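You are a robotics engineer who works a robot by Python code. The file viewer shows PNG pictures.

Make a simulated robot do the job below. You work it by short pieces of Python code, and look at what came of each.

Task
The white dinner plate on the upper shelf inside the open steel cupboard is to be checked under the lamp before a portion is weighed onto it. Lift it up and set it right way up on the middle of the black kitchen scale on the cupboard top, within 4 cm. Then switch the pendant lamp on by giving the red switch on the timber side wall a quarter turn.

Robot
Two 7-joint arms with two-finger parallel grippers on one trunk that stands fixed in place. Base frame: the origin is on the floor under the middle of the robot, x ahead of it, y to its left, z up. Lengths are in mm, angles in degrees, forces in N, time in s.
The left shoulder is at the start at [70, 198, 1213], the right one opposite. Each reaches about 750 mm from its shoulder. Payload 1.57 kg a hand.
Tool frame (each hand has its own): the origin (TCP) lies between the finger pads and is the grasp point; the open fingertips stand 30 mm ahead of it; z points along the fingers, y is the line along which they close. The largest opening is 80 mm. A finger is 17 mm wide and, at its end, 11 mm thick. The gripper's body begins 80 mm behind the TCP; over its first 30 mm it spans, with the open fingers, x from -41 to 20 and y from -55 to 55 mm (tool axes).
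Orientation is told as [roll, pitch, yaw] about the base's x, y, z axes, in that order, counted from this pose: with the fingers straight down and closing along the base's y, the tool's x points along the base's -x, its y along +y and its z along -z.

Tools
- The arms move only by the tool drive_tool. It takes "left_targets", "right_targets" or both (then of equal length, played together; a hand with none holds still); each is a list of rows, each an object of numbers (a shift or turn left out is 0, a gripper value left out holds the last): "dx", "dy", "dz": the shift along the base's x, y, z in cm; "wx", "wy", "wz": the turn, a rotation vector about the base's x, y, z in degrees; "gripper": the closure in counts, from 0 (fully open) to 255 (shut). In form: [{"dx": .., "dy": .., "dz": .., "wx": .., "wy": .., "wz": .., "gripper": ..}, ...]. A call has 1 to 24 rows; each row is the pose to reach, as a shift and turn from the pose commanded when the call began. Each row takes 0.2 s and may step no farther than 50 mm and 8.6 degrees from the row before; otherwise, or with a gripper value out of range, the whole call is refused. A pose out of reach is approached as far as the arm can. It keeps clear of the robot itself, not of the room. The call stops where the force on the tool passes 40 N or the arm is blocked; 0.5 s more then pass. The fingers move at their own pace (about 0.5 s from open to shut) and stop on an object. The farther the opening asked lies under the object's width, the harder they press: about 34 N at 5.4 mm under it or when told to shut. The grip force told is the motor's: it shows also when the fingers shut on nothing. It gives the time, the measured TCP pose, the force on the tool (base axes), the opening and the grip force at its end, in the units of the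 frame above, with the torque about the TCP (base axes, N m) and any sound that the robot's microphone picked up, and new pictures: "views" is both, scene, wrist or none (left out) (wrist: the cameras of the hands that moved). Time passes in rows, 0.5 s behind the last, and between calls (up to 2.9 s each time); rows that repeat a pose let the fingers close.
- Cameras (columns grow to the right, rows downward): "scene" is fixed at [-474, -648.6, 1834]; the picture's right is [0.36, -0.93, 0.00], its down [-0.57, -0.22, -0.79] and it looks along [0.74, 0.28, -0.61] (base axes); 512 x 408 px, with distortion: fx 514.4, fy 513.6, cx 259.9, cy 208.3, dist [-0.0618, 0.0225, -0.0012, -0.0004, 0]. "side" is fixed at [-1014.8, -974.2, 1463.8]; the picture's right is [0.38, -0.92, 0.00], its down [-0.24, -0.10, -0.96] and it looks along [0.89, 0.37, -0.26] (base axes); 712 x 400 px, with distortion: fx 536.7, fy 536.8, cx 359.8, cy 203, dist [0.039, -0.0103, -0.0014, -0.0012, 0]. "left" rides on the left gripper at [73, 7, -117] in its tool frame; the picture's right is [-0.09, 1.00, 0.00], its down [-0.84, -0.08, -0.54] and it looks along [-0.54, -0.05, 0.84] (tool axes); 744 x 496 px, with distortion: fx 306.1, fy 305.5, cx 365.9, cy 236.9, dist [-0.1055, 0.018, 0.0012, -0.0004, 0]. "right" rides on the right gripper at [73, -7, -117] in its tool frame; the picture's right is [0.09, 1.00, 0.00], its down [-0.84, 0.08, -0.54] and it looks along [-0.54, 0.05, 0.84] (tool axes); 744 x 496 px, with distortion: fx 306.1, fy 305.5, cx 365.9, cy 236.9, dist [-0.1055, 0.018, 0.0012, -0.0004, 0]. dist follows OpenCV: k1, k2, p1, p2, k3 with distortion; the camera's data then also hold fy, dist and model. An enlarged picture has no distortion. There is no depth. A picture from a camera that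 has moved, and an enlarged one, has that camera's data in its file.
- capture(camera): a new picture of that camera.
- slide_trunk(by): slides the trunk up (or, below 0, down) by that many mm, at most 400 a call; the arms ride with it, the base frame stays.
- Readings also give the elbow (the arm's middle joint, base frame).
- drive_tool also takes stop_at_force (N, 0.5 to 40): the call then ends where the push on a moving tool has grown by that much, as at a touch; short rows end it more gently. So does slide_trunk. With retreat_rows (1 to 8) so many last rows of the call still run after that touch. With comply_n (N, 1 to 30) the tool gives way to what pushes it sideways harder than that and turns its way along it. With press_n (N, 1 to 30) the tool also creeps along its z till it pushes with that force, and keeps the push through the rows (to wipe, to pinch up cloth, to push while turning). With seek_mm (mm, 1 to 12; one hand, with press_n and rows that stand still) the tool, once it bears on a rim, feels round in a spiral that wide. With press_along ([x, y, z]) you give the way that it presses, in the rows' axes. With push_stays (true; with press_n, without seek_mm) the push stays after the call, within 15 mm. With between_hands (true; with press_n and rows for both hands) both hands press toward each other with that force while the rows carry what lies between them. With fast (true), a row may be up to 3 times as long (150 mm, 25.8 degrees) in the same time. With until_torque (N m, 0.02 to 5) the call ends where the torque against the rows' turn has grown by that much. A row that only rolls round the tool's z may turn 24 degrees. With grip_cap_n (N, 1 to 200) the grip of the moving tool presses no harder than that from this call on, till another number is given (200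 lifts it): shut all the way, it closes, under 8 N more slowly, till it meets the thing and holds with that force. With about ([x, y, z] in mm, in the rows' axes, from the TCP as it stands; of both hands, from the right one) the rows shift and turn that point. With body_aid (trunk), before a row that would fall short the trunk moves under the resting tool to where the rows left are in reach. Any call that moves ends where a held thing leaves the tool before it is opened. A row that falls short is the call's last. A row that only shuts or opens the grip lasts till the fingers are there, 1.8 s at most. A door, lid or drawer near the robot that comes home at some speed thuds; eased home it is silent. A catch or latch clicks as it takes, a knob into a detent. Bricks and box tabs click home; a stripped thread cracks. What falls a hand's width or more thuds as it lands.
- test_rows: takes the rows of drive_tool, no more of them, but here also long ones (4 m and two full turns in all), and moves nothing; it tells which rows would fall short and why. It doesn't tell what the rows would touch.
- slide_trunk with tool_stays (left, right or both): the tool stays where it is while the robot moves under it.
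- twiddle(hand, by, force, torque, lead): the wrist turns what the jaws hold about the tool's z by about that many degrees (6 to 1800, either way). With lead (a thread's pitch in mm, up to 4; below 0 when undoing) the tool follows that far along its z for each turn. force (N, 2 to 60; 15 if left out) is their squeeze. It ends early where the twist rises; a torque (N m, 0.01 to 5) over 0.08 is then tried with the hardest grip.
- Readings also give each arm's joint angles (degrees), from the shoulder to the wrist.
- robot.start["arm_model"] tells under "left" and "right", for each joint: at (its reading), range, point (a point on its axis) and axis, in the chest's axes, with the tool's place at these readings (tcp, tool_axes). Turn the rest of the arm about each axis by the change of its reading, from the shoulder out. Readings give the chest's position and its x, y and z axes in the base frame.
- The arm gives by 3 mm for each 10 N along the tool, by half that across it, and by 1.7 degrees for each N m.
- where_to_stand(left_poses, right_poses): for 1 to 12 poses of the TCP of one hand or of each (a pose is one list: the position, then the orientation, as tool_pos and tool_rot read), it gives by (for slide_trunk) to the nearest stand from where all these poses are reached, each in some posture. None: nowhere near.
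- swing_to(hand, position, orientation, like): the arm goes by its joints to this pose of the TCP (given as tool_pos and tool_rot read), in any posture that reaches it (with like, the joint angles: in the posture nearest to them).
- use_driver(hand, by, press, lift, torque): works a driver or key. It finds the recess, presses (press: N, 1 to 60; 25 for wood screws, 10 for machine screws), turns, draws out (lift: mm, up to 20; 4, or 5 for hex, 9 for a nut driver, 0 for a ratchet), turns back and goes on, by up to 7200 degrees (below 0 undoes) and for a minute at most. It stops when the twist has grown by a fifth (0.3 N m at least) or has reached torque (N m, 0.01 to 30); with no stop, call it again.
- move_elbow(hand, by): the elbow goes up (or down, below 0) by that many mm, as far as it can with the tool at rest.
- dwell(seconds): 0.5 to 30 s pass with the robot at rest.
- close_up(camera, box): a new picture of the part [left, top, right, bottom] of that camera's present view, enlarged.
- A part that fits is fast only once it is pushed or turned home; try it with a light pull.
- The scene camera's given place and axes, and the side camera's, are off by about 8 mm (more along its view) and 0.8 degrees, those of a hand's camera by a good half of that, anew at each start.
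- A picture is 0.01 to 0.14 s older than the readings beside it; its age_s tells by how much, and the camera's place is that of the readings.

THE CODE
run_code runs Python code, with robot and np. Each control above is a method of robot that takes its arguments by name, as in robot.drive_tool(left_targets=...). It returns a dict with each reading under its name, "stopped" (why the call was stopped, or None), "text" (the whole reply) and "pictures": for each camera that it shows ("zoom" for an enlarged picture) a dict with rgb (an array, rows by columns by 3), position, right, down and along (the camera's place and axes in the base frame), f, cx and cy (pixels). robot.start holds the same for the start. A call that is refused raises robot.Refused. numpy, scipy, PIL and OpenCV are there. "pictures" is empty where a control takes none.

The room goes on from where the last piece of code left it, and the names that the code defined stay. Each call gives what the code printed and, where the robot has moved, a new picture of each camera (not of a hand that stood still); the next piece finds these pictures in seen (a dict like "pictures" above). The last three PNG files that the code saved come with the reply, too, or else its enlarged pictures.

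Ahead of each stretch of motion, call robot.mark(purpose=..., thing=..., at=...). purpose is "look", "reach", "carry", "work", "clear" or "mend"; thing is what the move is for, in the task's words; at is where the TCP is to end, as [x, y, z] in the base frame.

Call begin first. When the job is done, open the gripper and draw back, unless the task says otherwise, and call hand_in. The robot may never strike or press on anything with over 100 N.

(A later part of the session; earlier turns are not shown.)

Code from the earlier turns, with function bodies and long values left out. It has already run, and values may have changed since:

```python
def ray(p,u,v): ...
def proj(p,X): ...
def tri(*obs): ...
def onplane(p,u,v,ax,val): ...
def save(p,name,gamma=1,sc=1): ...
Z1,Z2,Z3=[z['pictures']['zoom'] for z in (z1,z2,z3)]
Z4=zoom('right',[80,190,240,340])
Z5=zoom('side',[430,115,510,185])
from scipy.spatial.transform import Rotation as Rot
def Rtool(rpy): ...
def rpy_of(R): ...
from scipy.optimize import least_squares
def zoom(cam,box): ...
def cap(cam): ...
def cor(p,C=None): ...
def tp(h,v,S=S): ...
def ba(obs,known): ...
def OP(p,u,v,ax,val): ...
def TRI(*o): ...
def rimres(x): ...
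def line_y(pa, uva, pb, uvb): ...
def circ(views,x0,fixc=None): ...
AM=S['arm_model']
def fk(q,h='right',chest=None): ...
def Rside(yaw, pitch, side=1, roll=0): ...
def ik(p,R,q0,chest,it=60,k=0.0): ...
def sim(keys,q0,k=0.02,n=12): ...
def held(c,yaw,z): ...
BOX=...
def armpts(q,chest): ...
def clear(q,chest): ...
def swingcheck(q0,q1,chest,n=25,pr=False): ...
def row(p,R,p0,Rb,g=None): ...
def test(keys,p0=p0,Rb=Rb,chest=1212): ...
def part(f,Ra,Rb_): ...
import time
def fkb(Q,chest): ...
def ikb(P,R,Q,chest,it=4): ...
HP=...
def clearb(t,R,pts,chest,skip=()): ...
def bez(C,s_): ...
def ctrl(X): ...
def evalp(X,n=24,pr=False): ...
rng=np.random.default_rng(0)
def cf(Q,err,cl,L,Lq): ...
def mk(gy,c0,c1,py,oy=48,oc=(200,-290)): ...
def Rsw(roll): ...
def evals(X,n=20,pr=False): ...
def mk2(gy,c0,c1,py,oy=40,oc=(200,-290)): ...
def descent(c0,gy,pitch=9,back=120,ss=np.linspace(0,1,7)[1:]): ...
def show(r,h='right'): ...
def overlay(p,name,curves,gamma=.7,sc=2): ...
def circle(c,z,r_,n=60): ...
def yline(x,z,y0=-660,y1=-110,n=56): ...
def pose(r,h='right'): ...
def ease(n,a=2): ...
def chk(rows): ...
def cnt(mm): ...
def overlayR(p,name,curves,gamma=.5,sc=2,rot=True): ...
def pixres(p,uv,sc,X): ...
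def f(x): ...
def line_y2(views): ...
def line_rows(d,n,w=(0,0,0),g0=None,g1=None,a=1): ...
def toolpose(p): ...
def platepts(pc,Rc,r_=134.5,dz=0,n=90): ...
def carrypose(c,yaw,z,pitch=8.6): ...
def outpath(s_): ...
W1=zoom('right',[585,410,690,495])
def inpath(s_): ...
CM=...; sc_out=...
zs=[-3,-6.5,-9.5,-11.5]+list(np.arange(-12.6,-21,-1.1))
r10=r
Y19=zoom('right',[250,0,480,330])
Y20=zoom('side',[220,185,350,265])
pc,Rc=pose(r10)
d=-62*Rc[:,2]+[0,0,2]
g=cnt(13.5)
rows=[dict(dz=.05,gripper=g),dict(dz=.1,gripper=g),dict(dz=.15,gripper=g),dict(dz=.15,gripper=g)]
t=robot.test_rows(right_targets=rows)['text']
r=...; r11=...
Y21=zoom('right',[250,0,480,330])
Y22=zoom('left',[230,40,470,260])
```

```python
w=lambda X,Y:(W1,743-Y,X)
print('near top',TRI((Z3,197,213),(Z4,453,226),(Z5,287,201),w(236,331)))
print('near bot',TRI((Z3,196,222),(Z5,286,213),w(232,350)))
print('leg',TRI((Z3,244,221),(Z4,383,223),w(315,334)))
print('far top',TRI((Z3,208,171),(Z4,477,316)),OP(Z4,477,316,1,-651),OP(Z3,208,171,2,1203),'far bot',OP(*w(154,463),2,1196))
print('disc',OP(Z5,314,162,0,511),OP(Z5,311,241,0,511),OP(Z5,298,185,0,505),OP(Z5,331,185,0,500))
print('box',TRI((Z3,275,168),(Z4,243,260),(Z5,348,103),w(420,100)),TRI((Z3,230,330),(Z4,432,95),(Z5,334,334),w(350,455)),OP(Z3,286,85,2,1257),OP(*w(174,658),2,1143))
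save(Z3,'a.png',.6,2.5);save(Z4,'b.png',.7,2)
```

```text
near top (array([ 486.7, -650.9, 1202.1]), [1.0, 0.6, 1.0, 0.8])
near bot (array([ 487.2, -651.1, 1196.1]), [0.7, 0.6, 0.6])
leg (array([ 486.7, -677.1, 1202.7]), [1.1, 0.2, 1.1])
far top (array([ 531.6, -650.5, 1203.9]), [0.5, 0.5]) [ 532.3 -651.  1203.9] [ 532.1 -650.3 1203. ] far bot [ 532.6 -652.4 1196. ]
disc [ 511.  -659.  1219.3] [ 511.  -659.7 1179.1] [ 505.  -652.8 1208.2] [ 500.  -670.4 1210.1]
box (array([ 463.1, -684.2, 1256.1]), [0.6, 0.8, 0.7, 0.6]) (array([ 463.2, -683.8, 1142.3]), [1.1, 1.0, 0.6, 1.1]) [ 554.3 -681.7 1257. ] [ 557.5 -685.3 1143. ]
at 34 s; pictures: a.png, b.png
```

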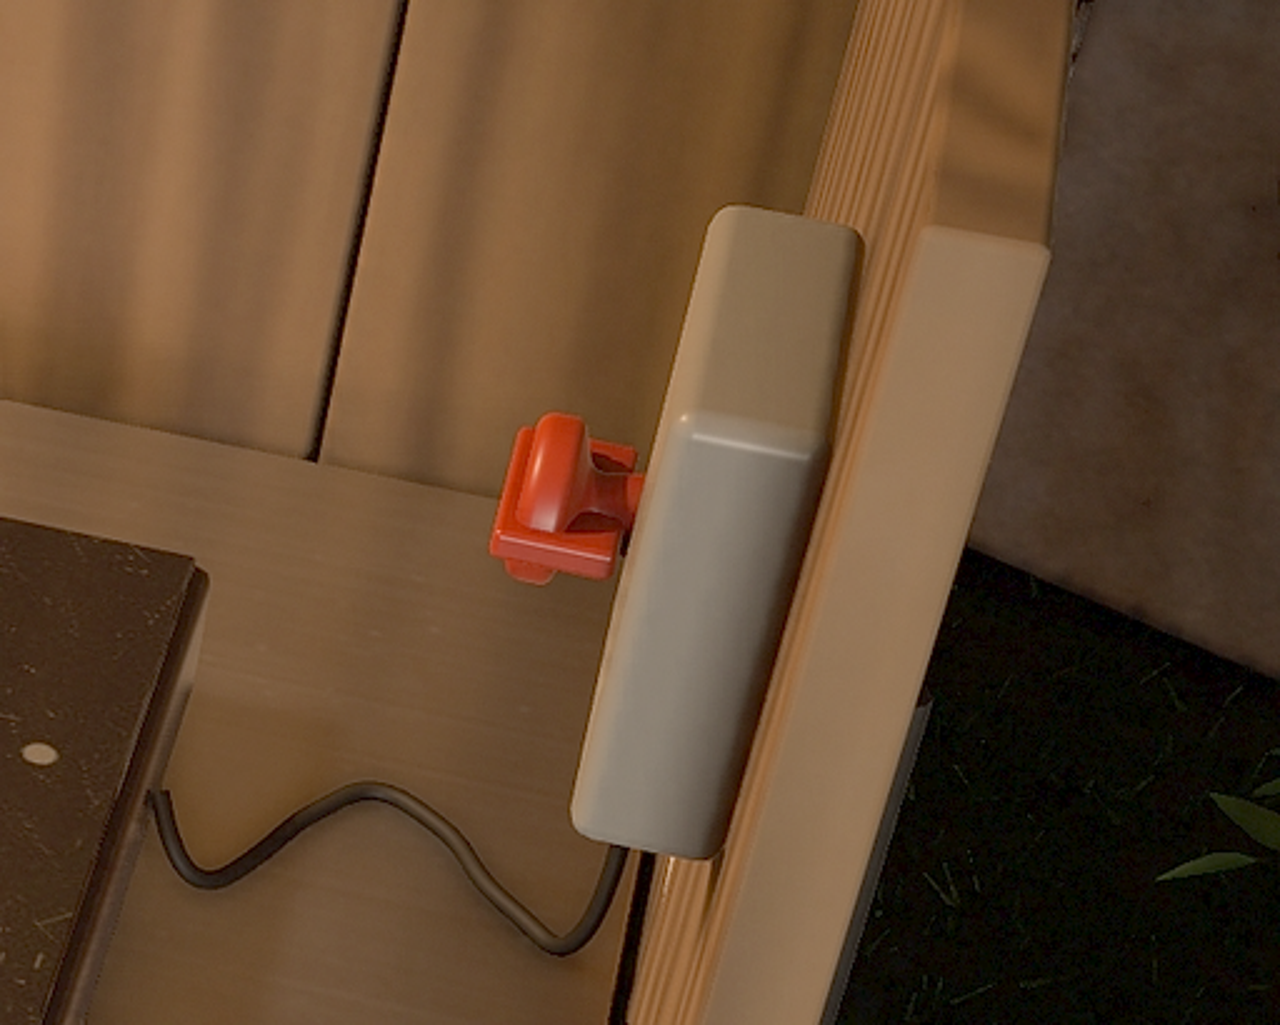

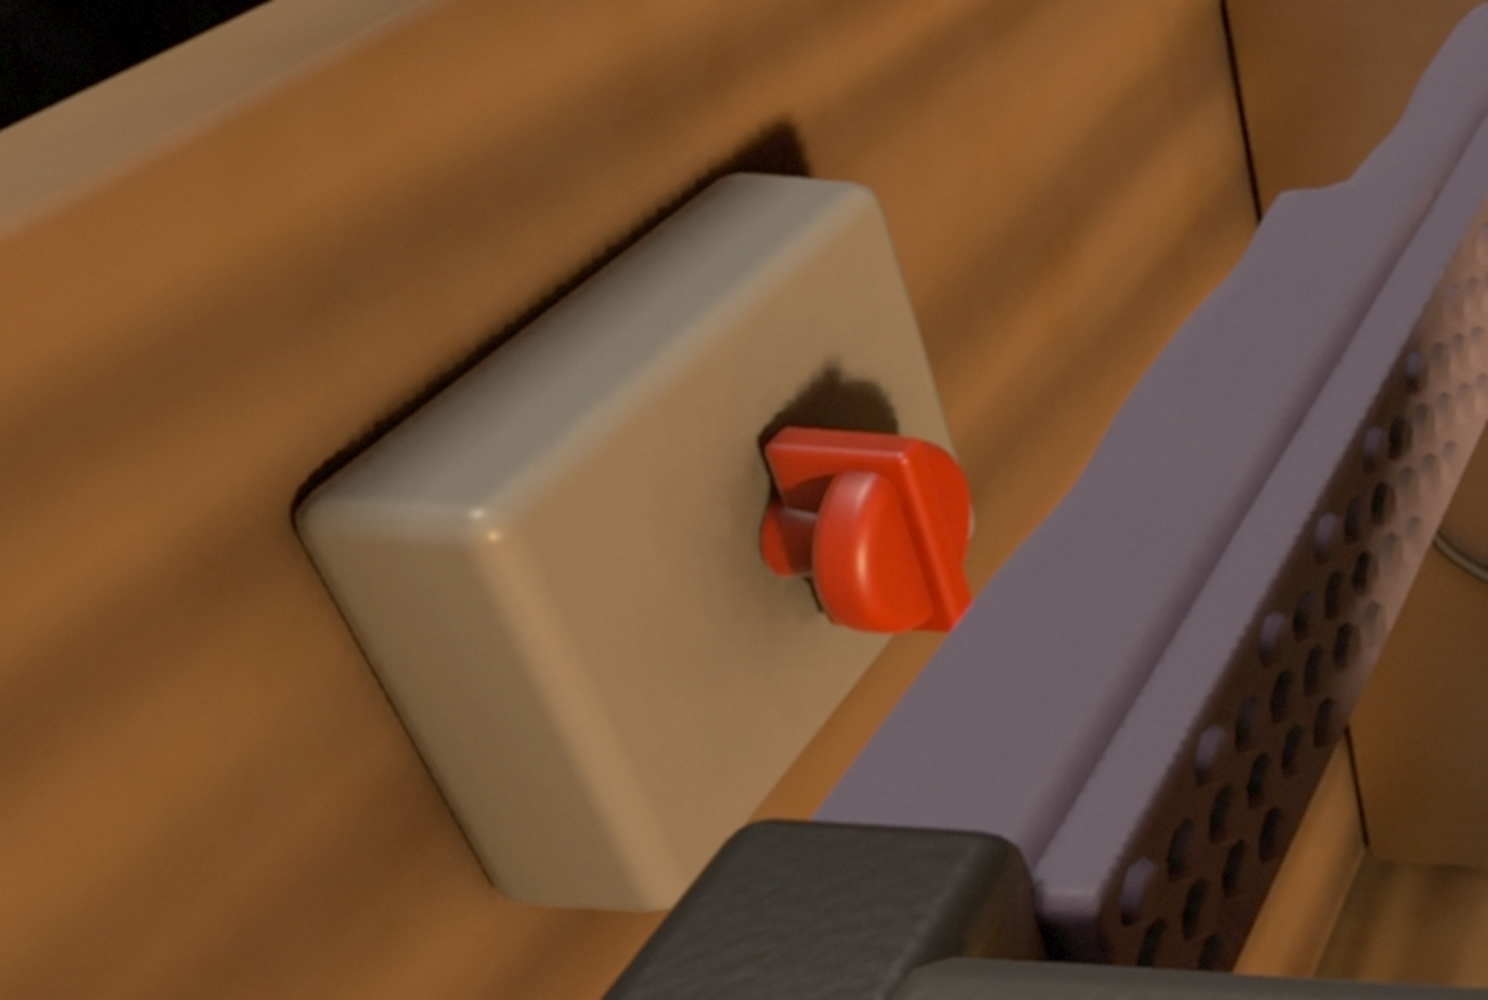

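```python
BOX['plate']=([385,-180,915],[580,20,945]);BOX['plate2']=([420,-217,915],[545,55,945]);BOX['pan']=([620,-180,900],[900,80,1060])
LIM0=np.array(AM['right']['range']);LIM=LIM0+np.array([3,-3])
pa,Ra=pose(r11);qa=np.array(r11['right_joint angles']);ch=1232
SW=np.array([509.5,-643,1199.5]);pre=SW+[0,62,0]
def mkctrl(X,Rend):
    we=Rot.from_matrix(Rend@Ra.T).as_rotvec();Z=0*X[:,:3]
    return [pa+Z,pa+(pre-pa)/3+X[:,0:3],pa+(pre-pa)*2/3+X[:,3:6],pre+Z],[Z,we/3+X[:,6:9]/300,we*2/3+X[:,9:12]/300,we+Z]
HPs=HP;HP=[([0,15,25],10),([0,-15,25],10),([0,20,-30],12),([0,-20,-30],12),([0,30,-95],22),([0,-30,-95],22),([-20,0,-100],25),([78,-7,-122],35)]
def evalw(X,roll,n=24,pr=False):
    N=len(X);Q=np.tile(qa,(N,1));CP,CW=mkctrl(X,Rsw(roll))
    err=np.zeros(N);cl=np.full(N,1e9);L=np.zeros(N);Lq=np.zeros(N);pp=CP[0];Rp=np.tile(Ra,(N,1,1));mg=np.full(N,1e9)
    for s_ in np.linspace(0,1,n+1)[1:]:
        P=bez(CP,s_);R=Rot.from_rotvec(bez(CW,s_)).as_matrix()@Ra
        Qn,e,t,Rr,pts=ikb(P,R,Q,ch,3);err=np.maximum(err,e);c=clearb(t,Rr,pts,ch);cl=np.minimum(cl,c+max(0,45-200*s_)+max(0,35-200*(1-s_)))
        L+=(np.linalg.norm(P-pp,axis=1)**2+(200*Rot.from_matrix(R@Rp.transpose(0,2,1)).magnitude())**2);Lq+=np.sum((Qn-Q)**2,1);Q=Qn;pp=P;Rp=R
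        mg=np.minimum(mg,np.minimum(Q-LIM[:,0],LIM[:,1]-Q).min(1))
        if pr: print(P[0].round(),Rr[0][:,2].round(2),Q[0].round(),'elb',pts[0,3].round(),round(e[0],1),round(c[0]))
    for s_ in (.5,1):
        Q,e,t,Rr,pts=ikb(np.tile(pre+(SW-pre)*s_,(N,1)),R,Q,ch,3);err=np.maximum(err,e)
    Qg=Q.copy()
    for a in np.linspace(0,97,9)[1:]:
        Q,e,t,Rr,pts=ikb(np.tile(SW,(N,1)),np.tile(Rsw(roll+a),(N,1,1)),Q,ch,3);err=np.maximum(err,e)
        if pr: print(a,Q[0].round(),e.round(1))
    L=np.sqrt(L*n);Lq=np.sqrt(Lq*n)
    return L+.7*Lq+3*np.minimum(err,300)+12*np.maximum(0,60-cl)+10*np.maximum(0,4-mg),Qg,Q,err,cl,L,mg
sol={}
for roll in (0,):
  for trial in range(3):
    mu=np.zeros(12);C=np.eye(12)*110**2
    for g_ in range(22):
        X=rng.multivariate_normal(mu,C,300);o=evalw(X,roll)
        i=np.argsort(o[0])[:35];C=(X[i]-mu).T@(X[i]-mu)/35*.7+.3*C;mu=X[i].mean(0)
    b=i[0];sol[roll,trial]=X[b];print(roll,[np.round(a[b]).tolist() for a in o],X[b].round())
o=evalw(sol[0,0][None],0,n=16,pr=True)
```

```text
0 [1760.0, [166.0, 73.0, 142.0, 101.0, 151.0, 90.0, 143.0], [166.0, 66.0, 142.0, 101.0, 161.0, 96.0, 169.0], 455.0, 61.0, 720.0, 1.0] [-42.  -9.  80.  15. -18. -24.  21.  24.  21. -13.  41.   4.]
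0 [1762.0, [166.0, 73.0, 142.0, 101.0, 151.0, 89.0, 143.0], [166.0, 67.0, 142.0, 101.0, 161.0, 96.0, 169.0], 452.0, 62.0, 722.0, 1.0] [-38.   1.  84.  20. -15. -10.  39.  37.  30.   6.  46.  33.]
0 [1761.0, [166.0, 73.0, 142.0, 102.0, 151.0, 90.0, 143.0], [166.0, 66.0, 142.0, 101.0, 161.0, 96.0, 169.0], 457.0, 62.0, 721.0, 1.0] [-36. -12.  80.  -7.   5. -12.  48.  33.  10.  -9.  41.  15.]
[ 362. -251.  978.] [ 0.74  0.67 -0.03] [156.  78. 132. 125.  63.  62.  82.] elb [ 101. -447. 1256.] 0.0 37
[ 367. -275. 1003.] [0.81 0.59 0.08] [157.  76. 129. 126.  68.  71.  84.] elb [ 102. -446. 1264.] 0.0 50
[ 373. -298. 1024.] [0.86 0.48 0.17] [159.  75. 128. 127.  74.  78.  86.] elb [ 102. -445. 1267.] 0.0 54
[ 381. -322. 1042.] [0.9  0.35 0.25] [162.  75. 127. 128.  80.  83.  88.] elb [ 100. -445. 1268.] 0.0 65
[ 391. -345. 1058.] [0.92 0.21 0.32] [164.  76. 128. 129.  87.  87.  90.] elb [  97. -446. 1266.] 0.0 78
[ 401. -369. 1072.] [0.93 0.07 0.37] [167.  77. 129. 129.  95.  89.  91.] elb [  95. -447. 1263.] 0.0 86
[ 412. -392. 1084.] [ 0.91 -0.09  0.41] [167.  78. 134. 130. 104.  91.  92.] elb [  96. -447. 1258.] 0.0 89
[ 424. -414. 1096.] [ 0.87 -0.24  0.43] [167.  80. 141. 129. 114.  92.  93.] elb [  97. -448. 1252.] 0.0 86
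[ 436. -437. 1106.] [ 0.83 -0.35  0.43] [167.  79. 141. 129. 120.  97.  98.] elb [  99. -447. 1260.] 29.4 94
[ 449. -459. 1117.] [ 0.79 -0.44  0.43] [167.  76. 141. 128. 127. 100. 104.] elb [ 101. -445. 1272.] 60.9 104
[ 461. -480. 1127.] [ 0.75 -0.53  0.41] [167.  72. 141. 128. 135. 102. 112.] elb [ 105. -441. 1288.] 93.7 115
[ 472. -501. 1138.] [ 0.7  -0.6   0.38] [167.  67. 141. 127. 144. 102. 120.] elb [ 110. -435. 1308.] 126.8 111
[ 483. -522. 1151.] [ 0.66 -0.67  0.34] [167.  62. 141. 124. 153.  99. 128.] elb [ 114. -428. 1325.] 159.3 92
[ 493. -542. 1165.] [ 0.62 -0.7   0.36] [167.  65. 141. 120. 153.  98. 132.] elb [ 111. -433. 1314.] 197.1 79
[ 502. -562. 1181.] [ 0.59 -0.72  0.37] [167.  68. 141. 116. 153.  98. 135.] elb [ 109. -436. 1304.] 239.6 74
[ 510. -581. 1200.] [ 0.56 -0.74  0.38] [167.  70. 141. 112. 153.  97. 139.] elb [ 107. -439. 1296.] 285.6 61
12.125 [167.  71. 141. 100. 153.  86. 153.] [277.8]
24.25 [167.  70. 141.  99. 153.  86. 163.] [279.]
36.375 [167.  70. 141.  99. 153.  86. 169.] [284.9]
48.5 [167.  71. 141.  99. 153.  88. 169.] [304.8]
60.625 [167.  71. 141.  99. 153.  91. 169.] [333.3]
72.75 [167.  64. 141. 104. 161.  92. 169.] [364.3]
84.875 [167.  65. 141. 102. 161.  94. 169.] [408.2]
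97.0 [167.  66. 141. 102. 161.  96. 169.] [455.5]
at 34 s; pictures: none, as the robot has not moved
```

```python
fam=[]
for seed in ([120,-10,120,75,40,35,70],[105,-15,105,75,20,35,75],[93,-15,86,75,8,33,80],[75,-15,60,75,20,35,40],[60,0,35,75,70,40,20],[50,20,10,80,110,60,30]):
    q,e,ea,_=ik(pre,Rsw(0),seed,ch)
    Qs=qa+(q-qa)*np.linspace(0,1,21)[:,None];t,Rr,pts,ax=fkb(Qs,ch)
    dev=np.linalg.norm(t-(t[0]+(t[-1]-t[0])*np.linspace(0,1,21)[:,None]),axis=1).max()
    print(q.round(),round(e+ea,1),'dev',round(dev),clearb(t,Rr,pts,ch).round()[::2],t[5].round(),t[10].round(),t[15].round(),Rr[10][:,2].round(2))
t0=time.time();sol={}
for roll in (0,90,180):
    X=rng.normal(0,1,(8000,12))*np.r_[[130]*6,[330]*6];o=evalw(X,roll);idx=np.argsort(o[0]+5*o[3])[:2];X0=X[idx]
    for trial,mu in enumerate(X0):
        C=np.eye(12)*50**2
        for g_ in range(25):
            X=rng.multivariate_normal(mu,C,250);o=evalw(X,roll)
            i=np.argsort(o[0]+5*o[3])[:30];C=(X[i]-mu).T@(X[i]-mu)/30*.7+.3*C;mu=X[i].mean(0)
        b=i[0];sol[roll,trial]=X[b];print(roll,[np.round(a[b]).tolist() for a in o],X[b].round(),time.time()-t0)
```

```text
[ 89. -17.  84.  73.  10.  35.  81.] 0.0 dev 376 [ 21.  37. 105. 152. 177. 144. 111.  80.  41.  23.  22.] [ 206. -394.  859.] [ 134. -591.  951.] [ 256. -687. 1120.] [-0.39 -0.05 -0.92]
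[ 90. -17.  86.  72.   8.  35.  82.] 0.0 dev 371 [ 21.  36. 102. 149. 172. 142. 110.  80.  42.  23.  20.] [ 209. -393.  860.] [ 139. -588.  949.] [ 259. -685. 1116.] [-0.39 -0.04 -0.92]
[ 90. -17.  85.  72.   8.  35.  82.] 0.0 dev 372 [ 21.  36. 103. 150. 173. 142. 110.  80.  42.  23.  20.] [ 208. -393.  860.] [ 137. -589.  949.] [ 258. -686. 1117.] [-0.39 -0.05 -0.92]
[ 76. -17.  68.  79.  39.  35.  64.] 0.0 dev 428 [ 21.  50. 135. 197. 215. 173. 125.  90.  46.  15.  32.] [ 166. -412.  851.] [  78. -621.  978.] [ 230. -709. 1161.] [-0.43 -0.11 -0.9 ]
[56. -5. 41. 84. 78. 50. 47.] 0.0 dev 520 [ 21.  73. 189. 267. 249. 218. 176. 110.  51.   7.  32.] [  95. -431.  846.] [ -22. -651. 1043.] [ 186. -729. 1251.] [-0.49 -0.18 -0.86]
[ 44.  16.  17.  84. 105.  72.  47.] 0.0 dev 599 [ 21.  89. 231. 275. 269. 255. 234. 145.  69.  10.  32.] [  37. -436.  847.] [-109. -654. 1114.] [ 156. -726. 1349.] [-0.5  -0.23 -0.84]
0 [1773.0, [167.0, 77.0, 144.0, 102.0, 149.0, 92.0, 138.0], [167.0, 68.0, 144.0, 101.0, 161.0, 95.0, 169.0], 434.0, 60.0, 722.0, 0.0] [-10.  14.  92.   8. -12.  -3.  38.  28.  20. -13.  84. -20.] 10.151346206665039
0 [1773.0, [167.0, 76.0, 144.0, 101.0, 151.0, 91.0, 139.0], [167.0, 68.0, 144.0, 101.0, 161.0, 96.0, 169.0], 434.0, 60.0, 722.0, 0.0] [-12.  12.  93.  19.  -8. -11.  46.  15.  17. -11.  60.  21.] 14.974059581756592
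90 [999.0, [113.0, 8.0, 140.0, 72.0, 95.0, -49.0, 50.0], [111.0, 6.0, 137.0, 72.0, 99.0, -47.0, 146.0], 0.0, 60.0, 798.0, 1.0] [ -83.    7.   -5.  -10.  -81.   87.   13.   12.   -9.  -93. -336.  130.] 24.985273361206055
90 [1012.0, [113.0, 7.0, 140.0, 72.0, 95.0, -49.0, 50.0], [111.0, 5.0, 136.0, 72.0, 100.0, -47.0, 146.0], 0.0, 60.0, 808.0, 1.0] [ -50.  -53.   54.    2.  -71.   74.  152.    9.  -63.  -80. -362.   76.] 29.879258155822754
180 [1398.0, [109.0, 3.0, 132.0, 72.0, 105.0, -44.0, 138.0], [91.0, 25.0, 121.0, 5.0, 161.0, -63.0, 169.0], 108.0, 52.0, 788.0, 0.0] [-182.  -57.    7.  211. -109.    1.  216.   84.   58.  173.   97.  101.] 40.04234838485718
180 [1569.0, [111.0, 5.0, 135.0, 72.0, 101.0, -46.0, 139.0], [98.0, 16.0, 120.0, 23.0, 161.0, -56.0, 168.0], 124.0, 48.0, 857.0, 5.0] [   6.   51.   59. -104. -122.  -35. -267.   69.  450.  279.  178.  270.] 44.83781576156616
at 34 s; pictures: none, as the robot has not moved
```

```python
Xs=sol[90,0][None];o=evalw(Xs,90,n=16,pr=True)
CP,CW=mkctrl(Xs,Rsw(90))
def swpath(s_): return bez(CP,s_)[0],Rot.from_rotvec(bez(CW,s_)[0]).as_matrix()@Ra
for turn in (95,-95):
    ks=[swpath(s_)+(ch,) for s_ in np.linspace(0,1,17)[1:]]+[(SW,Rsw(90),ch),(SW,Rsw(90+turn/2),ch),(SW,Rsw(90+turn),ch),(SW+[-10,90,0],Rsw(90+turn),ch)]
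    print(test(ks,pa,Ra,ch))
qq=sim([(pa,Ra,ch)]+ks[:17],qa,k=0.03,n=3)
```

```text
[ 355. -249.  965.] [ 0.64  0.7  -0.3 ] [157.  65. 132. 131.  67.  50.  77.] elb [ 121. -433. 1307.] 0.0 33
[ 354. -273.  983.] [ 0.62  0.64 -0.45] [162.  51. 129. 136.  71.  48.  76.] elb [ 130. -407. 1359.] 0.0 48
[ 356. -298. 1002.] [ 0.59  0.56 -0.58] [166.  40. 128. 139.  72.  45.  77.] elb [ 131. -376. 1400.] 0.0 63
[ 360. -324. 1022.] [ 0.56  0.47 -0.68] [165.  28. 128. 139.  73.  44.  77.] elb [ 140. -336. 1431.] 0.0 63
[ 367. -351. 1043.] [ 0.54  0.35 -0.76] [165.  18. 128. 139.  73.  43.  76.] elb [ 147. -298. 1450.] 0.0 68
[ 377. -378. 1064.] [ 0.52  0.22 -0.82] [165.  12. 128. 137.  72.  40.  76.] elb [ 147. -270. 1461.] 0.0 78
[ 387. -405. 1085.] [ 0.51  0.08 -0.86] [165.   6. 129. 135.  71.  36.  75.] elb [ 149. -247. 1466.] 0.0 92
[ 399. -432. 1105.] [ 0.5  -0.07 -0.86] [165.   2. 130. 132.  71.  30.  72.] elb [ 153. -229. 1468.] 0.0 108
[ 413. -458. 1125.] [ 0.49 -0.22 -0.84] [164.  -0. 131. 130.  72.  24.  69.] elb [ 158. -217. 1468.] 0.0 116
[ 427. -482. 1143.] [ 0.47 -0.38 -0.8 ] [162.  -2. 134. 127.  75.  15.  65.] elb [ 164. -210. 1466.] 0.0 108
[ 441. -505. 1159.] [ 0.44 -0.52 -0.73] [163.   1. 139. 124.  77.   1.  59.] elb [ 164. -219. 1465.] 0.0 108
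[ 456. -526. 1173.] [ 0.4  -0.66 -0.63] [156.  -2. 135. 118.  51.  -2.  84.] elb [ 188. -208. 1454.] 0.1 85
[ 470. -544. 1184.] [ 0.33 -0.79 -0.51] [145. -10. 132. 114.  57.  -4.  87.] elb [ 230. -176. 1426.] 0.0 37
[ 484. -560. 1193.] [ 0.16 -0.86 -0.48] [136. -15. 137. 113. 107. -16.  46.] elb [ 256. -151. 1395.] 59.3 1
[ 498. -572. 1198.] [ 0.13 -0.97 -0.2 ] [120. -16. 130.  98. 106. -25.  55.] elb [ 293. -151. 1340.] 0.0 -9
[ 510. -581. 1200.] [ 0. -1.  0.] [110. -10. 132.  83. 111. -45.  49.] elb [ 311. -176. 1303.] 0.0 16
12.125 [106.   1. 128.  71. 110. -41.  59.] [0.]
24.25 [105.   1. 127.  71. 112. -41.  70.] [0.]
36.375 [104.   0. 126.  71. 114. -40.  82.] [0.]
48.5 [103.  -0. 124.  71. 116. -39.  93.] [0.]
60.625 [102.  -1. 123.  71. 118. -38. 105.] [0.]
72.75 [101.  -2. 122.  70. 121. -37. 116.] [0.]
84.875 [100.  -2. 120.  70. 124. -37. 127.] [0.]
97.0 [ 98.  -2. 118.  69. 126. -36. 138.] [0.]
every row is in reach
right hand would fall short: row 18 (row 18: joint 3, 5 at its end (1 is at the shoulder); short by 1.0 mm and 276.0 degrees; another posture of the arm reaches the last pose; with body_aid the robot looks for a place from which the rows are in reach)
[ 355. -249.  965.] 1232 q [159.  65. 131. 131.  66.  50.  77.] elb [ 118. -434. 1306.] wr [ 220. -396. 1029.] err 0.0
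[ 354. -273.  983.] 1232 q [162.  51. 129. 136.  71.  48.  76.] elb [ 131. -407. 1360.] wr [ 224. -408. 1077.] err 0.0
[ 356. -298. 1002.] 1232 q [163.  39. 129. 139.  74.  47.  76.] elb [ 140. -371. 1402.] wr [ 232. -417. 1123.] err 0.0
[ 360. -324. 1022.] 1232 q [163.  27. 129. 140.  75.  46.  76.] elb [ 149. -330. 1432.] wr [ 242. -422. 1165.] err 0.0
[ 367. -351. 1043.] 1232 q [162.  16. 128. 139.  76.  46.  75.] elb [ 158. -289. 1450.] wr [ 254. -425. 1203.] err 0.0
[ 377. -378. 1064.] 1232 q [160.   7. 128. 137.  77.  45.  74.] elb [ 168. -252. 1458.] wr [ 267. -424. 1237.] err 0.0
[ 387. -405. 1085.] 1232 q [158.  -0. 127. 135.  79.  44.  72.] elb [ 179. -220. 1458.] wr [ 280. -422. 1265.] err 0.0
[ 399. -432. 1105.] 1232 q [155.  -6. 126. 133.  82.  41.  68.] elb [ 190. -194. 1454.] wr [ 295. -417. 1287.] err 0.0
[ 413. -458. 1125.] 1232 q [152. -11. 126. 130.  86.  37.  64.] elb [ 202. -174. 1446.] wr [ 311. -411. 1302.] err 0.0
[ 427. -482. 1143.] 1232 q [148. -14. 126. 127.  91.  31.  60.] elb [ 215. -158. 1435.] wr [ 329. -403. 1310.] err 0.0
[ 441. -505. 1159.] 1232 q [143. -17. 126. 124.  98.  24.  55.] elb [ 230. -145. 1420.] wr [ 349. -395. 1312.] err 0.0
[ 456. -526. 1173.] 1232 q [137. -20. 126. 120. 107.  15.  49.] elb [ 246. -135. 1401.] wr [ 373. -386. 1306.] err 0.0
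[ 470. -544. 1184.] 1232 q [131. -20. 132. 109. 148.  -2.  12.] elb [ 264. -133. 1379.] wr [ 401. -379. 1293.] err 1.2
[ 484. -560. 1193.] 1232 q [134. -14. 132. 109.  85. -15.  67.] elb [ 262. -159. 1390.] wr [ 433. -372. 1271.] err 16.8
[ 498. -572. 1198.] 1232 q [124. -13. 134.  99. 100. -29.  57.] elb [ 287. -163. 1355.] wr [ 469. -368. 1240.] err 0.0
[ 510. -581. 1200.] 1232 q [112.  -8. 135.  84. 108. -47.  50.] elb [ 309. -182. 1311.] wr [ 509. -371. 1200.] err 0.0
[ 510. -643. 1200.] 1232 q [108.   2. 131.  72. 107. -43.  48.] elb [ 313. -230. 1291.] wr [ 509. -433. 1200.] err 0.0
at 34 s; pictures: scene, side
```

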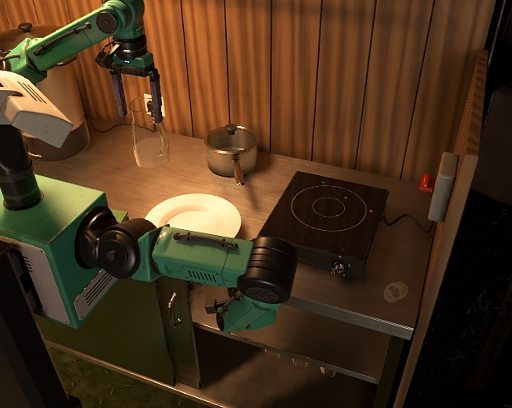

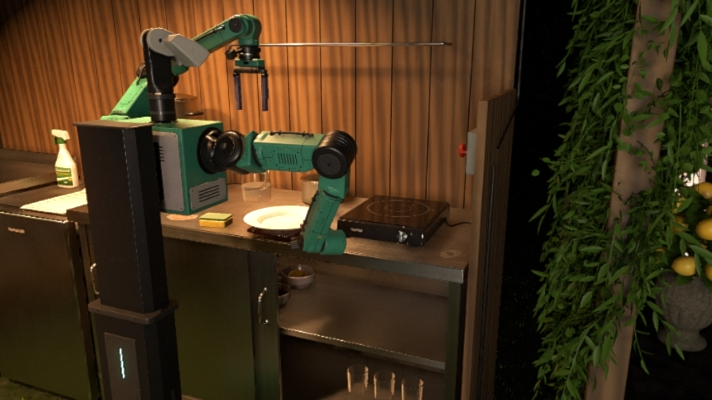

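```python
pre=SW+[0,50,0]
qend,e,ea,_=ik(pre,Rsw(0),[95,-12,90,70,8,35,82],ch);print(qend.round(),e,ea)
LH=[(np.array([389,-36+y,z]),r_) for y,z,r_ in [(-45,1305,10),(-48,1360,12),(-35,1425,25),(0,1490,45),(0,1540,55)]]+[(np.array([312,-30,1448]),35)]
def clear2(t,R,pts):
    c=clearb(t,R,pts,ch,skip=('lefthand',))
    for p_,r_ in LH:
        for X_,rr in ((pts[:,3],60),(pts[:,4],50)): c=np.minimum(c,np.linalg.norm(X_-p_,axis=1)-r_-rr)
    return c
ssj=np.linspace(0,1,25)[:,None]
def jpath(x,ss=ssj): return bez([qa,qa+(qend-qa)/3+x[:7],qa+(qend-qa)*2/3+x[7:],qend],ss)
def fres(x):
    Q=jpath(x);t,Rr,pts,ax=fkb(Q,ch);c=clear2(t,Rr,pts)+np.maximum(0,45-200*ssj[:,0])+np.maximum(0,45-200*(1-ssj[:,0]))
    return np.r_[np.diff(t,axis=0).ravel(),150*Rot.from_matrix(Rr[1:]@Rr[:-1].transpose(0,2,1)).as_rotvec().ravel(),1.0*np.diff(Q,axis=0).ravel(),
      np.maximum(0,65-c),3*np.maximum(0,Q-LIM[:,1]+6).ravel(),3*np.maximum(0,LIM[:,0]+4-Q).ravel(),2*np.maximum(0,32-Q[:,5])]
sj=least_squares(fres,np.zeros(14))
Q=jpath(sj.x,np.linspace(0,1,201)[:,None]);tt,RR,pts,ax=fkb(Q,ch)
u=np.linspace(0,1,201)[:,None];tt=tt+(pa-tt[0])*(1-u)+(pre-tt[-1])*u
RR=Rot.from_rotvec(Rot.from_matrix(Ra@RR[0].T).as_rotvec()*(1-u)).as_matrix()@RR
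ds=np.hypot(np.linalg.norm(np.diff(tt,axis=0),axis=1)/100,np.degrees(Rot.from_matrix(RR[1:]@RR[:-1].transpose(0,2,1)).magnitude())/8.6);cs=np.r_[0,np.cumsum(ds)];print('rows needed',cs[-1])
from scipy.spatial.transform import Slerp
sl=Slerp(cs/cs[-1],Rot.from_matrix(RR))
def swpath(s_): s_=min(s_,1);return np.array([np.interp(s_,cs/cs[-1],tt[:,i]) for i in range(3)]),sl(s_).as_matrix()
for turn in (95,-95):
    ks=[swpath(s_)+(ch,) for s_ in np.linspace(0,1,17)[1:]]+[(SW,Rsw(0),ch),(SW,Rsw(turn/2),ch),(SW,Rsw(turn),ch),(SW+[-20,70,0],Rsw(turn),ch)]
    rws=[row(p_,R_,pa,Ra) for p_,R_,c_ in ks];print([round(np.linalg.norm([q['wx'],q['wy'],q['wz']])) for q in rws])
    print(test(ks,pa,Ra,ch))
for k_ in (0,0.03): qq=sim([(pa,Ra,ch)]+ks[:17]+[(SW,Rsw(95),ch)],qa,k=k_,n=3)
```

```text
[ 91. -14.  87.  70.   5.  35.  84.] 3.490265833060574e-09 5.776662156556883e-10
rows needed 24.339165495199577
[13, 26, 38, 51, 64, 77, 90, 103, 115, 128, 141, 153, 166, 178, 169, 156, 156, 172, 171, 171]
right hand would fall short: row 15, 19, 20 (row 15: the arm is stretched; short by 27.0 mm and 321.0 degrees; another posture of the arm reaches the last pose; with body_aid the robot looks for a place from which the rows are in reach)
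[13, 26, 38, 51, 64, 77, 90, 103, 115, 128, 141, 153, 166, 178, 169, 156, 156, 144, 138, 138]
right hand would fall short: row 15 (row 15: the arm is stretched; short by 27.0 mm and 321.0 degrees; another posture of the arm reaches the last pose; with body_aid the robot looks for a place from which the rows are in reach)
[ 360. -256.  969.] 1232 q [155.  68. 136. 121.  50.  54.  90.] elb [ 121. -437. 1295.] wr [ 247. -424. 1027.] err 0.0
[ 361. -282.  985.] 1232 q [155.  56. 136. 117.  43.  57.  97.] elb [ 141. -417. 1335.] wr [ 276. -451. 1074.] err 0.0
[ 363. -305.  999.] 1232 q [153.  47. 137. 113.  37.  60. 102.] elb [ 160. -393. 1365.] wr [ 306. -467. 1119.] err 0.0
[ 367. -328. 1013.] 1232 q [151.  38. 138. 107.  31.  63. 105.] elb [ 177. -367. 1385.] wr [ 337. -474. 1161.] err 0.0
[ 373. -351. 1027.] 1232 q [149.  31. 138. 101.  26.  66. 107.] elb [ 194. -341. 1398.] wr [ 368. -471. 1199.] err 0.0
[ 381. -374. 1042.] 1232 q [146.  24. 139.  95.  21.  69. 107.] elb [ 211. -316. 1405.] wr [ 398. -462. 1232.] err 0.0
[ 390. -396. 1058.] 1232 q [143.  18. 138.  89.  16.  71. 107.] elb [ 226. -293. 1406.] wr [ 427. -448. 1259.] err 0.0
[ 402. -419. 1075.] 1232 q [140.  13. 138.  83.  11.  72. 106.] elb [ 240. -272. 1403.] wr [ 453. -430. 1278.] err 0.0
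[ 415. -441. 1091.] 1232 q [136.   8. 136.  77.   7.  73. 104.] elb [ 254. -253. 1395.] wr [ 477. -411. 1290.] err 0.0
[ 429. -464. 1107.] 1232 q [132.   5. 134.  71.   2.  73. 102.] elb [ 267. -238. 1385.] wr [ 497. -393. 1293.] err 0.0
[ 443. -487. 1123.] 1232 q [128.   1. 132.  66.  -3.  71. 100.] elb [ 278. -225. 1372.] wr [ 513. -377. 1288.] err 0.0
[ 457. -510. 1138.] 1232 q [124.  -1. 129.  63.  -8.  68.  98.] elb [ 288. -215. 1357.] wr [ 524. -367. 1276.] err 0.0
[ 471. -534. 1153.] 1232 q [119.  -3. 126.  60. -14.  64.  98.] elb [ 297. -208. 1341.] wr [ 530. -362. 1259.] err 0.0
[ 485. -556. 1168.] 1232 q [115.  -5. 122.  59. -20.  58.  98.] elb [ 304. -202. 1324.] wr [ 530. -364. 1238.] err 0.0
[ 498. -577. 1183.] 1232 q [110.  -6. 118.  59. -26.  51.  99.] elb [ 310. -196. 1308.] wr [ 523. -371. 1218.] err 0.0
[ 510. -593. 1200.] 1232 q [105.  -8. 112.  61. -33.  43. 104.] elb [ 315. -189. 1290.] wr [ 509. -383. 1200.] err 0.0
[ 510. -643. 1200.] 1232 q [103.   3. 111.  50. -32.  42. 101.] elb [ 314. -235. 1280.] wr [ 509. -433. 1200.] err 0.0
[ 510. -643. 1200.] 1232 q [ 84.  -4.  76.  64.  26.  33. 168.] elb [ 321. -207. 1214.] wr [ 509. -433. 1199.] err 0.0
[ 360. -256.  969.] 1232 q [155.  68. 136. 121.  50.  54.  90.] elb [ 121. -437. 1295.] wr [ 247. -424. 1027.] err 0.0
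[ 361. -282.  985.] 1232 q [154.  56. 136. 117.  44.  58.  96.] elb [ 143. -415. 1336.] wr [ 276. -451. 1074.] err 0.0
[ 363. -305.  999.] 1232 q [152.  45. 137. 113.  39.  61. 100.] elb [ 166. -388. 1367.] wr [ 306. -467. 1119.] err 0.0
[ 367. -328. 1013.] 1232 q [149.  35. 137. 108.  36.  65. 102.] elb [ 189. -356. 1388.] wr [ 337. -474. 1161.] err 0.0
[ 373. -351. 1027.] 1232 q [145.  26. 136. 103.  33.  68. 102.] elb [ 210. -323. 1400.] wr [ 368. -471. 1199.] err 0.0
[ 381. -374. 1042.] 1232 q [142.  17. 134.  97.  30.  71. 101.] elb [ 230. -291. 1403.] wr [ 398. -462. 1232.] err 0.0
[ 390. -396. 1058.] 1232 q [138.  10. 132.  91.  28.  73.  99.] elb [ 247. -262. 1400.] wr [ 427. -448. 1259.] err 0.0
[ 402. -419. 1075.] 1232 q [133.   4. 128.  86.  26.  75.  96.] elb [ 262. -237. 1391.] wr [ 453. -430. 1278.] err 0.0
[ 415. -441. 1091.] 1232 q [129.  -1. 124.  80.  23.  74.  94.] elb [ 274. -218. 1379.] wr [ 477. -411. 1290.] err 0.0
[ 429. -464. 1107.] 1232 q [125.  -4. 121.  75.  20.  73.  92.] elb [ 284. -203. 1365.] wr [ 497. -393. 1293.] err 0.0
[ 443. -487. 1123.] 1232 q [120.  -7. 117.  71.  16.  70.  90.] elb [ 293. -192. 1349.] wr [ 513. -377. 1288.] err 0.0
[ 457. -510. 1138.] 1232 q [116.  -9. 113.  68.  12.  66.  88.] elb [ 301. -184. 1332.] wr [ 524. -367. 1276.] err 0.0
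[ 471. -534. 1153.] 1232 q [111. -10. 109.  65.   8.  61.  87.] elb [ 307. -179. 1314.] wr [ 530. -362. 1259.] err 0.0
[ 485. -556. 1168.] 1232 q [106. -11. 104.  64.   3.  54.  87.] elb [ 313. -176. 1296.] wr [ 530. -364. 1238.] err 0.0
[ 498. -577. 1183.] 1232 q [101. -12. 100.  65.  -2.  46.  88.] elb [ 317. -173. 1277.] wr [ 523. -371. 1218.] err 0.0
[ 510. -593. 1200.] 1232 q [ 96. -13.  95.  67.  -8.  36.  91.] elb [ 319. -170. 1257.] wr [ 510. -383. 1200.] err 0.0
[ 510. -643. 1200.] 1232 q [95. -2. 93. 56. -5. 36. 90.] elb [ 320. -218. 1253.] wr [ 510. -433. 1200.] err 0.0
[ 510. -643. 1200.] 1232 q [ 84.  -4.  77.  64.  25.  33. 168.] elb [ 321. -207. 1215.] wr [ 509. -433. 1199.] err 0.0
at 34 s; pictures: scene, side
```

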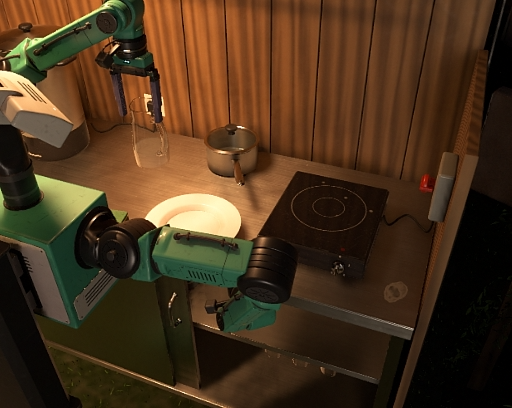

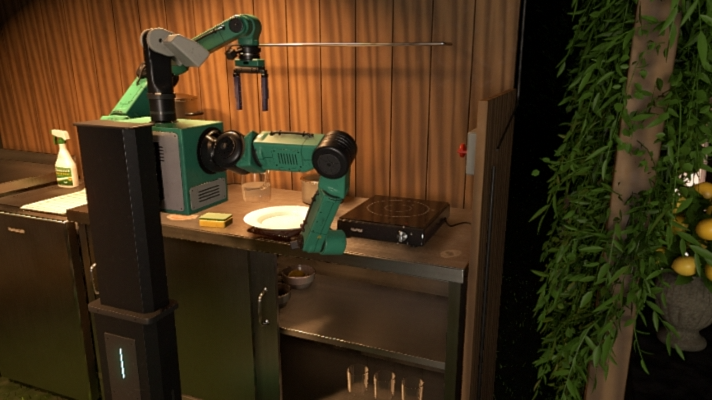

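```python
def unwrap(rows):
    prev=np.zeros(3)
    for q in rows:
        w_=np.array([q['wx'],q['wy'],q['wz']]);n=np.linalg.norm(w_)
        if n>1:
            alt=w_*(1-360/n)
            if np.linalg.norm(alt-prev)<np.linalg.norm(w_-prev): w_=alt
        q['wx'],q['wy'],q['wz']=map(float,w_);prev=w_
    return rows
def fres(x):
    Q=jpath(x);t,Rr,pts,ax=fkb(Q,ch);c=clear2(t,Rr,pts)+np.maximum(0,45-200*ssj[:,0])+np.maximum(0,45-200*(1-ssj[:,0]))
    return np.r_[np.diff(t,axis=0).ravel(),150*Rot.from_matrix(Rr[1:]@Rr[:-1].transpose(0,2,1)).as_rotvec().ravel(),2.0*np.diff(Q,axis=0).ravel(),
      np.maximum(0,65-c),3*np.maximum(0,Q-LIM[:,1]+6).ravel(),3*np.maximum(0,LIM[:,0]+4-Q).ravel()]
PATHS={}
for roll in (90,0):
    qend,e,ea,_=ik(pre,Rsw(roll),[108,-8,128,80,112,-44,roll-40],ch);print('roll',roll,qend.round())
    sj=least_squares(fres,np.zeros(14))
    Q=jpath(sj.x,u);tt,RR,pts,ax=fkb(Q,ch);print('clear',clear2(tt,RR,pts)[::10].round())
    tt=tt+(pa-tt[0])*(1-u)+(pre-tt[-1])*u
    RR=Rot.from_rotvec(Rot.from_matrix(Ra@RR[0].T).as_rotvec()*(1-u)).as_matrix()@RR
    ds=np.hypot(np.linalg.norm(np.diff(tt,axis=0),axis=1)/100,np.degrees(Rot.from_matrix(RR[1:]@RR[:-1].transpose(0,2,1)).magnitude())/8.6);cs=np.r_[0,np.cumsum(ds)];print('rows needed',cs[-1])
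    sl=Slerp(cs/cs[-1],Rot.from_matrix(RR));PATHS[roll]=(tt,cs,sl)
    for turn in (95,-95):
        ks=[swpath(s_)+(ch,) for s_ in np.linspace(0,1,17)[1:]]+[(SW,Rsw(roll),ch),(SW,Rsw(roll+turn/2),ch),(SW,Rsw(roll+turn),ch),(SW+[-20,70,0],Rsw(roll+turn),ch)]
        print(robot.test_rows(right_targets=unwrap([row(p_,R_,pa,Ra) for p_,R_,c_ in ks]))['text'])
    qq=sim([(pa,Ra,ch)]+ks[:17]+[(SW,Rsw(roll+95),ch)],qa,k=0.02,n=3)
```

```text
roll 90 [109.  -9. 130.  81. 113. -43.  49.]
clear [21. 31. 40. 49. 59. 60. 59. 59. 62. 64. 69. 76. 85. 82. 70. 63. 61. 49.
 37. 27. 20.]
rows needed 20.920682521873793
every row is in reach
every row is in reach
[ 354. -254.  964.] 1232 q [157.  66. 132. 127.  60.  51.  82.] elb [ 119. -435. 1301.] wr [ 227. -409. 1026.] err 0.0
[ 354. -283.  978.] 1232 q [160.  53. 129. 130.  62.  50.  81.] elb [ 132. -412. 1351.] wr [ 234. -427. 1072.] err 0.0
[ 357. -313.  992.] 1232 q [162.  42. 128. 132.  65.  47.  81.] elb [ 139. -383. 1389.] wr [ 242. -437. 1116.] err 0.0
[ 362. -341. 1006.] 1232 q [163.  33. 128. 134.  67.  44.  81.] elb [ 145. -352. 1417.] wr [ 251. -440. 1154.] err 0.0
[ 368. -368. 1020.] 1232 q [163.  24. 129. 134.  70.  39.  80.] elb [ 152. -320. 1437.] wr [ 261. -438. 1187.] err 0.0
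[ 375. -395. 1033.] 1232 q [162.  17. 130. 134.  74.  34.  79.] elb [ 161. -290. 1449.] wr [ 274. -432. 1214.] err 0.0
[ 384. -421. 1047.] 1232 q [160.  10. 132. 133.  77.  29.  77.] elb [ 171. -261. 1454.] wr [ 290. -424. 1235.] err 0.0
[ 394. -446. 1062.] 1232 q [157.   4. 134. 132.  81.  23.  76.] elb [ 184. -236. 1454.] wr [ 309. -414. 1251.] err 0.0
[ 407. -470. 1077.] 1232 q [154.  -1. 136. 129.  85.  16.  74.] elb [ 198. -214. 1449.] wr [ 330. -403. 1260.] err 0.0
[ 422. -492. 1093.] 1232 q [150.  -5. 137. 126.  89.   9.  71.] elb [ 215. -195. 1439.] wr [ 354. -393. 1265.] err 0.0
[ 440. -513. 1110.] 1232 q [143.  -9. 137. 121.  92.   3.  70.] elb [ 235. -177. 1421.] wr [ 380. -383. 1263.] err 0.0
[ 458. -532. 1126.] 1232 q [130. -18. 127. 115.  81.   7.  87.] elb [ 268. -142. 1378.] wr [ 408. -375. 1257.] err 0.0
[ 475. -550. 1143.] 1232 q [122. -19. 117. 103.  37.  11. 131.] elb [ 284. -141. 1352.] wr [ 436. -371. 1245.] err 0.0
[ 490. -567. 1161.] 1232 q [111. -19. 107.  91.  15.  18. 156.] elb [ 301. -141. 1315.] wr [ 463. -371. 1231.] err 0.0
[ 501. -582. 1179.] 1232 q [ 97. -19.  93.  82.  18.  25. 161.] elb [ 314. -144. 1263.] wr [ 488. -376. 1215.] err 0.0
[ 510. -593. 1200.] 1232 q [ 86. -15.  80.  73.  18.  34. 166.] elb [ 319. -160. 1220.] wr [ 509. -383. 1199.] err 0.0
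[ 510. -643. 1200.] 1232 q [ 85.  -4.  77.  64.  24.  33. 164.] elb [ 321. -207. 1217.] wr [ 509. -433. 1199.] err 0.0
[ 510. -643. 1200.] 1232 q [ 61. -20.  46. 115.  86.  48. 168.] elb [ 291. -132. 1132.] wr [ 417. -349. 1292.] err 182.8
roll 0 [109.  -9. 130.  81. 113. -43. -42.]
clear [21. 31. 40. 48. 57. 62. 61. 60. 61. 64. 69. 74. 80. 78. 67. 62. 62. 51.
 38. 27. 20.]
rows needed 26.565328334244377
every row is in reach
every row is in reach
[ 354. -249.  962.] 1232 q [157.  68. 133. 126.  57.  51.  78.] elb [ 117. -437. 1296.] wr [ 230. -406. 1023.] err 0.0
[ 352. -274.  974.] 1232 q [160.  55. 130. 129.  58.  49.  73.] elb [ 129. -416. 1344.] wr [ 238. -424. 1068.] err 0.0
[ 352. -300.  986.] 1232 q [163.  45. 128. 131.  59.  45.  69.] elb [ 135. -390. 1382.] wr [ 247. -433. 1110.] err 0.0
[ 355. -327.  998.] 1232 q [164.  36. 128. 133.  60.  41.  64.] elb [ 139. -361. 1411.] wr [ 255. -435. 1148.] err 0.0
[ 358. -355. 1009.] 1232 q [165.  28. 129. 134.  61.  36.  59.] elb [ 142. -333. 1432.] wr [ 265. -432. 1181.] err 0.0
[ 364. -383. 1021.] 1232 q [165.  21. 130. 134.  62.  30.  54.] elb [ 147. -307. 1446.] wr [ 277. -426. 1207.] err 0.0
[ 371. -410. 1033.] 1232 q [164.  15. 132. 133.  62.  23.  49.] elb [ 153. -285. 1454.] wr [ 291. -418. 1227.] err 0.0
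[ 380. -437. 1047.] 1232 q [162.  11. 134. 132.  61.  16.  45.] elb [ 161. -265. 1457.] wr [ 307. -408. 1242.] err 0.0
[ 392. -463. 1062.] 1232 q [159.   7. 136. 129.  59.  10.  42.] elb [ 175. -247. 1456.] wr [ 326. -398. 1250.] err 0.0
[ 406. -487. 1078.] 1232 q [154.   2. 136. 126.  57.   5.  41.] elb [ 196. -224. 1449.] wr [ 348. -389. 1254.] err 0.0
[ 423. -510. 1095.] 1232 q [146.  -5. 134. 121.  55.   3.  41.] elb [ 225. -195. 1431.] wr [ 372. -381. 1252.] err 0.0
[ 441. -530. 1112.] 1232 q [135. -13. 128. 116.  54.   4.  42.] elb [ 257. -161. 1397.] wr [ 398. -374. 1246.] err 0.0
[ 460. -549. 1131.] 1232 q [122. -19. 118. 107.  38.   9.  57.] elb [ 283. -140. 1353.] wr [ 426. -371. 1237.] err 0.0
[ 478. -567. 1151.] 1232 q [113. -19. 109.  93.  11.  17.  81.] elb [ 300. -142. 1319.] wr [ 455. -372. 1224.] err 0.0
[ 494. -583. 1174.] 1232 q [100. -18.  98.  82.   8.  25.  83.] elb [ 313. -146. 1274.] wr [ 483. -376. 1212.] err 0.0
[ 510. -593. 1200.] 1232 q [ 91. -14.  87.  70.   5.  35.  84.] elb [ 319. -164. 1240.] wr [ 510. -383. 1200.] err 0.0
[ 510. -643. 1200.] 1232 q [91. -3. 86. 59.  7. 34. 83.] elb [ 321. -212. 1238.] wr [ 510. -433. 1200.] err 0.0
[ 510. -643. 1200.] 1232 q [ 79.  -4.  70.  67.  38.  33. 161.] elb [ 319. -207. 1197.] wr [ 509. -433. 1199.] err 0.0
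at 34 s; pictures: scene, side
```

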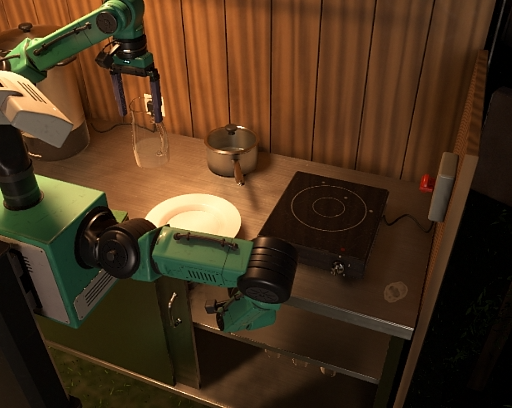

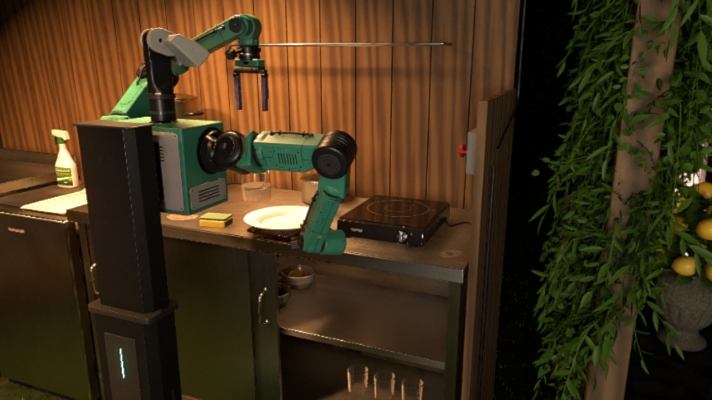

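```python
tt,cs,sl=PATHS[0]
robot.mark(purpose='reach',thing='red switch',at=SW.tolist())
ss=ease(30,2);sa,sb=ss[:16],ss[16:]
gr=lambda s_: cnt(13.5+(66-13.5)*min(1,max(0,(s_-.55)/.35)))
rowsA=unwrap([row(*swpath(s_),pa,Ra) for s_ in sa]);pm,Rm=swpath(sa[-1])
rowsB=unwrap([row(*swpath(s_),pm,Rm,gr(s_)) for s_ in sb]);print(chk(rowsA),chk(rowsB))
t=robot.test_rows(right_targets=rowsA)['text'];print(t)
if t.startswith('every'):
    r=robot.drive_tool(right_targets=rowsA);show(r);print(pm)
    t=robot.test_rows(right_targets=unwrap([dict(q) for q in rowsB]+[row(SW,Rsw(a),pm,Rm) for a in (0,45,95)]))['text'];print(t)
    if r['stopped'] is None and t.startswith('every'):
        r=robot.drive_tool(right_targets=rowsB);show(r);r12=r
        W2=zoom('right',[230,60,500,300]);save(W2,'a.png',.6,1.5)
        W3=zoom('scene',[375,130,475,230]);save(W3,'b.png',.6,2)
        W4=zoom('side',[410,115,500,185]);save(W4,'c.png',.6,1.5)
```

```text
(np.float64(18.2), np.float64(8.1)) (np.float64(18.8), np.float64(8.0))
every row is in reach
stopped: None
time_s 38.0
right_tool_pos [385.7, -450.5, 1053.4]
right_tool_rot [-22.4, -7.4, 37.4]
right_ft_force [-0.5, -0.2, 0.3]
right_moment [0.01, 0.03, -0.04]
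right_opening 13.1
right_gripper_force 0.0
right_joint angles [149.6, -4.6, 132.7, 132.5, 84.6, 25.4, 29.4]
right_elbow [213.6, -199.3, 1439.6]
chest position [4.3, -1.4, 1233.7]
left_tool_pos [389.5, -35.1, 1330.2]
[ 386.33076704 -452.09583249 1055.17368003]
every row is in reach
stopped: None
time_s 42.7
right_tool_pos [508.8, -593.4, 1197.3]
right_tool_rot [49.0, 89.7, 138.9]
right_ft_force [0.5, 0.6, 0.4]
right_moment [0.0, -0.02, 0.01]
right_opening 64.5
right_gripper_force 0.0
right_joint angles [95.9, -13.8, 94.0, 68.5, -6.5, 35.6, 90.4]
right_elbow [318.6, -167.1, 1255.3]
chest position [4.8, -1.9, 1233.6]
left_tool_pos [389.1, -35.6, 1330.4]
at 43 s; pictures: scene, right, side, a.png, b.png, c.png
```

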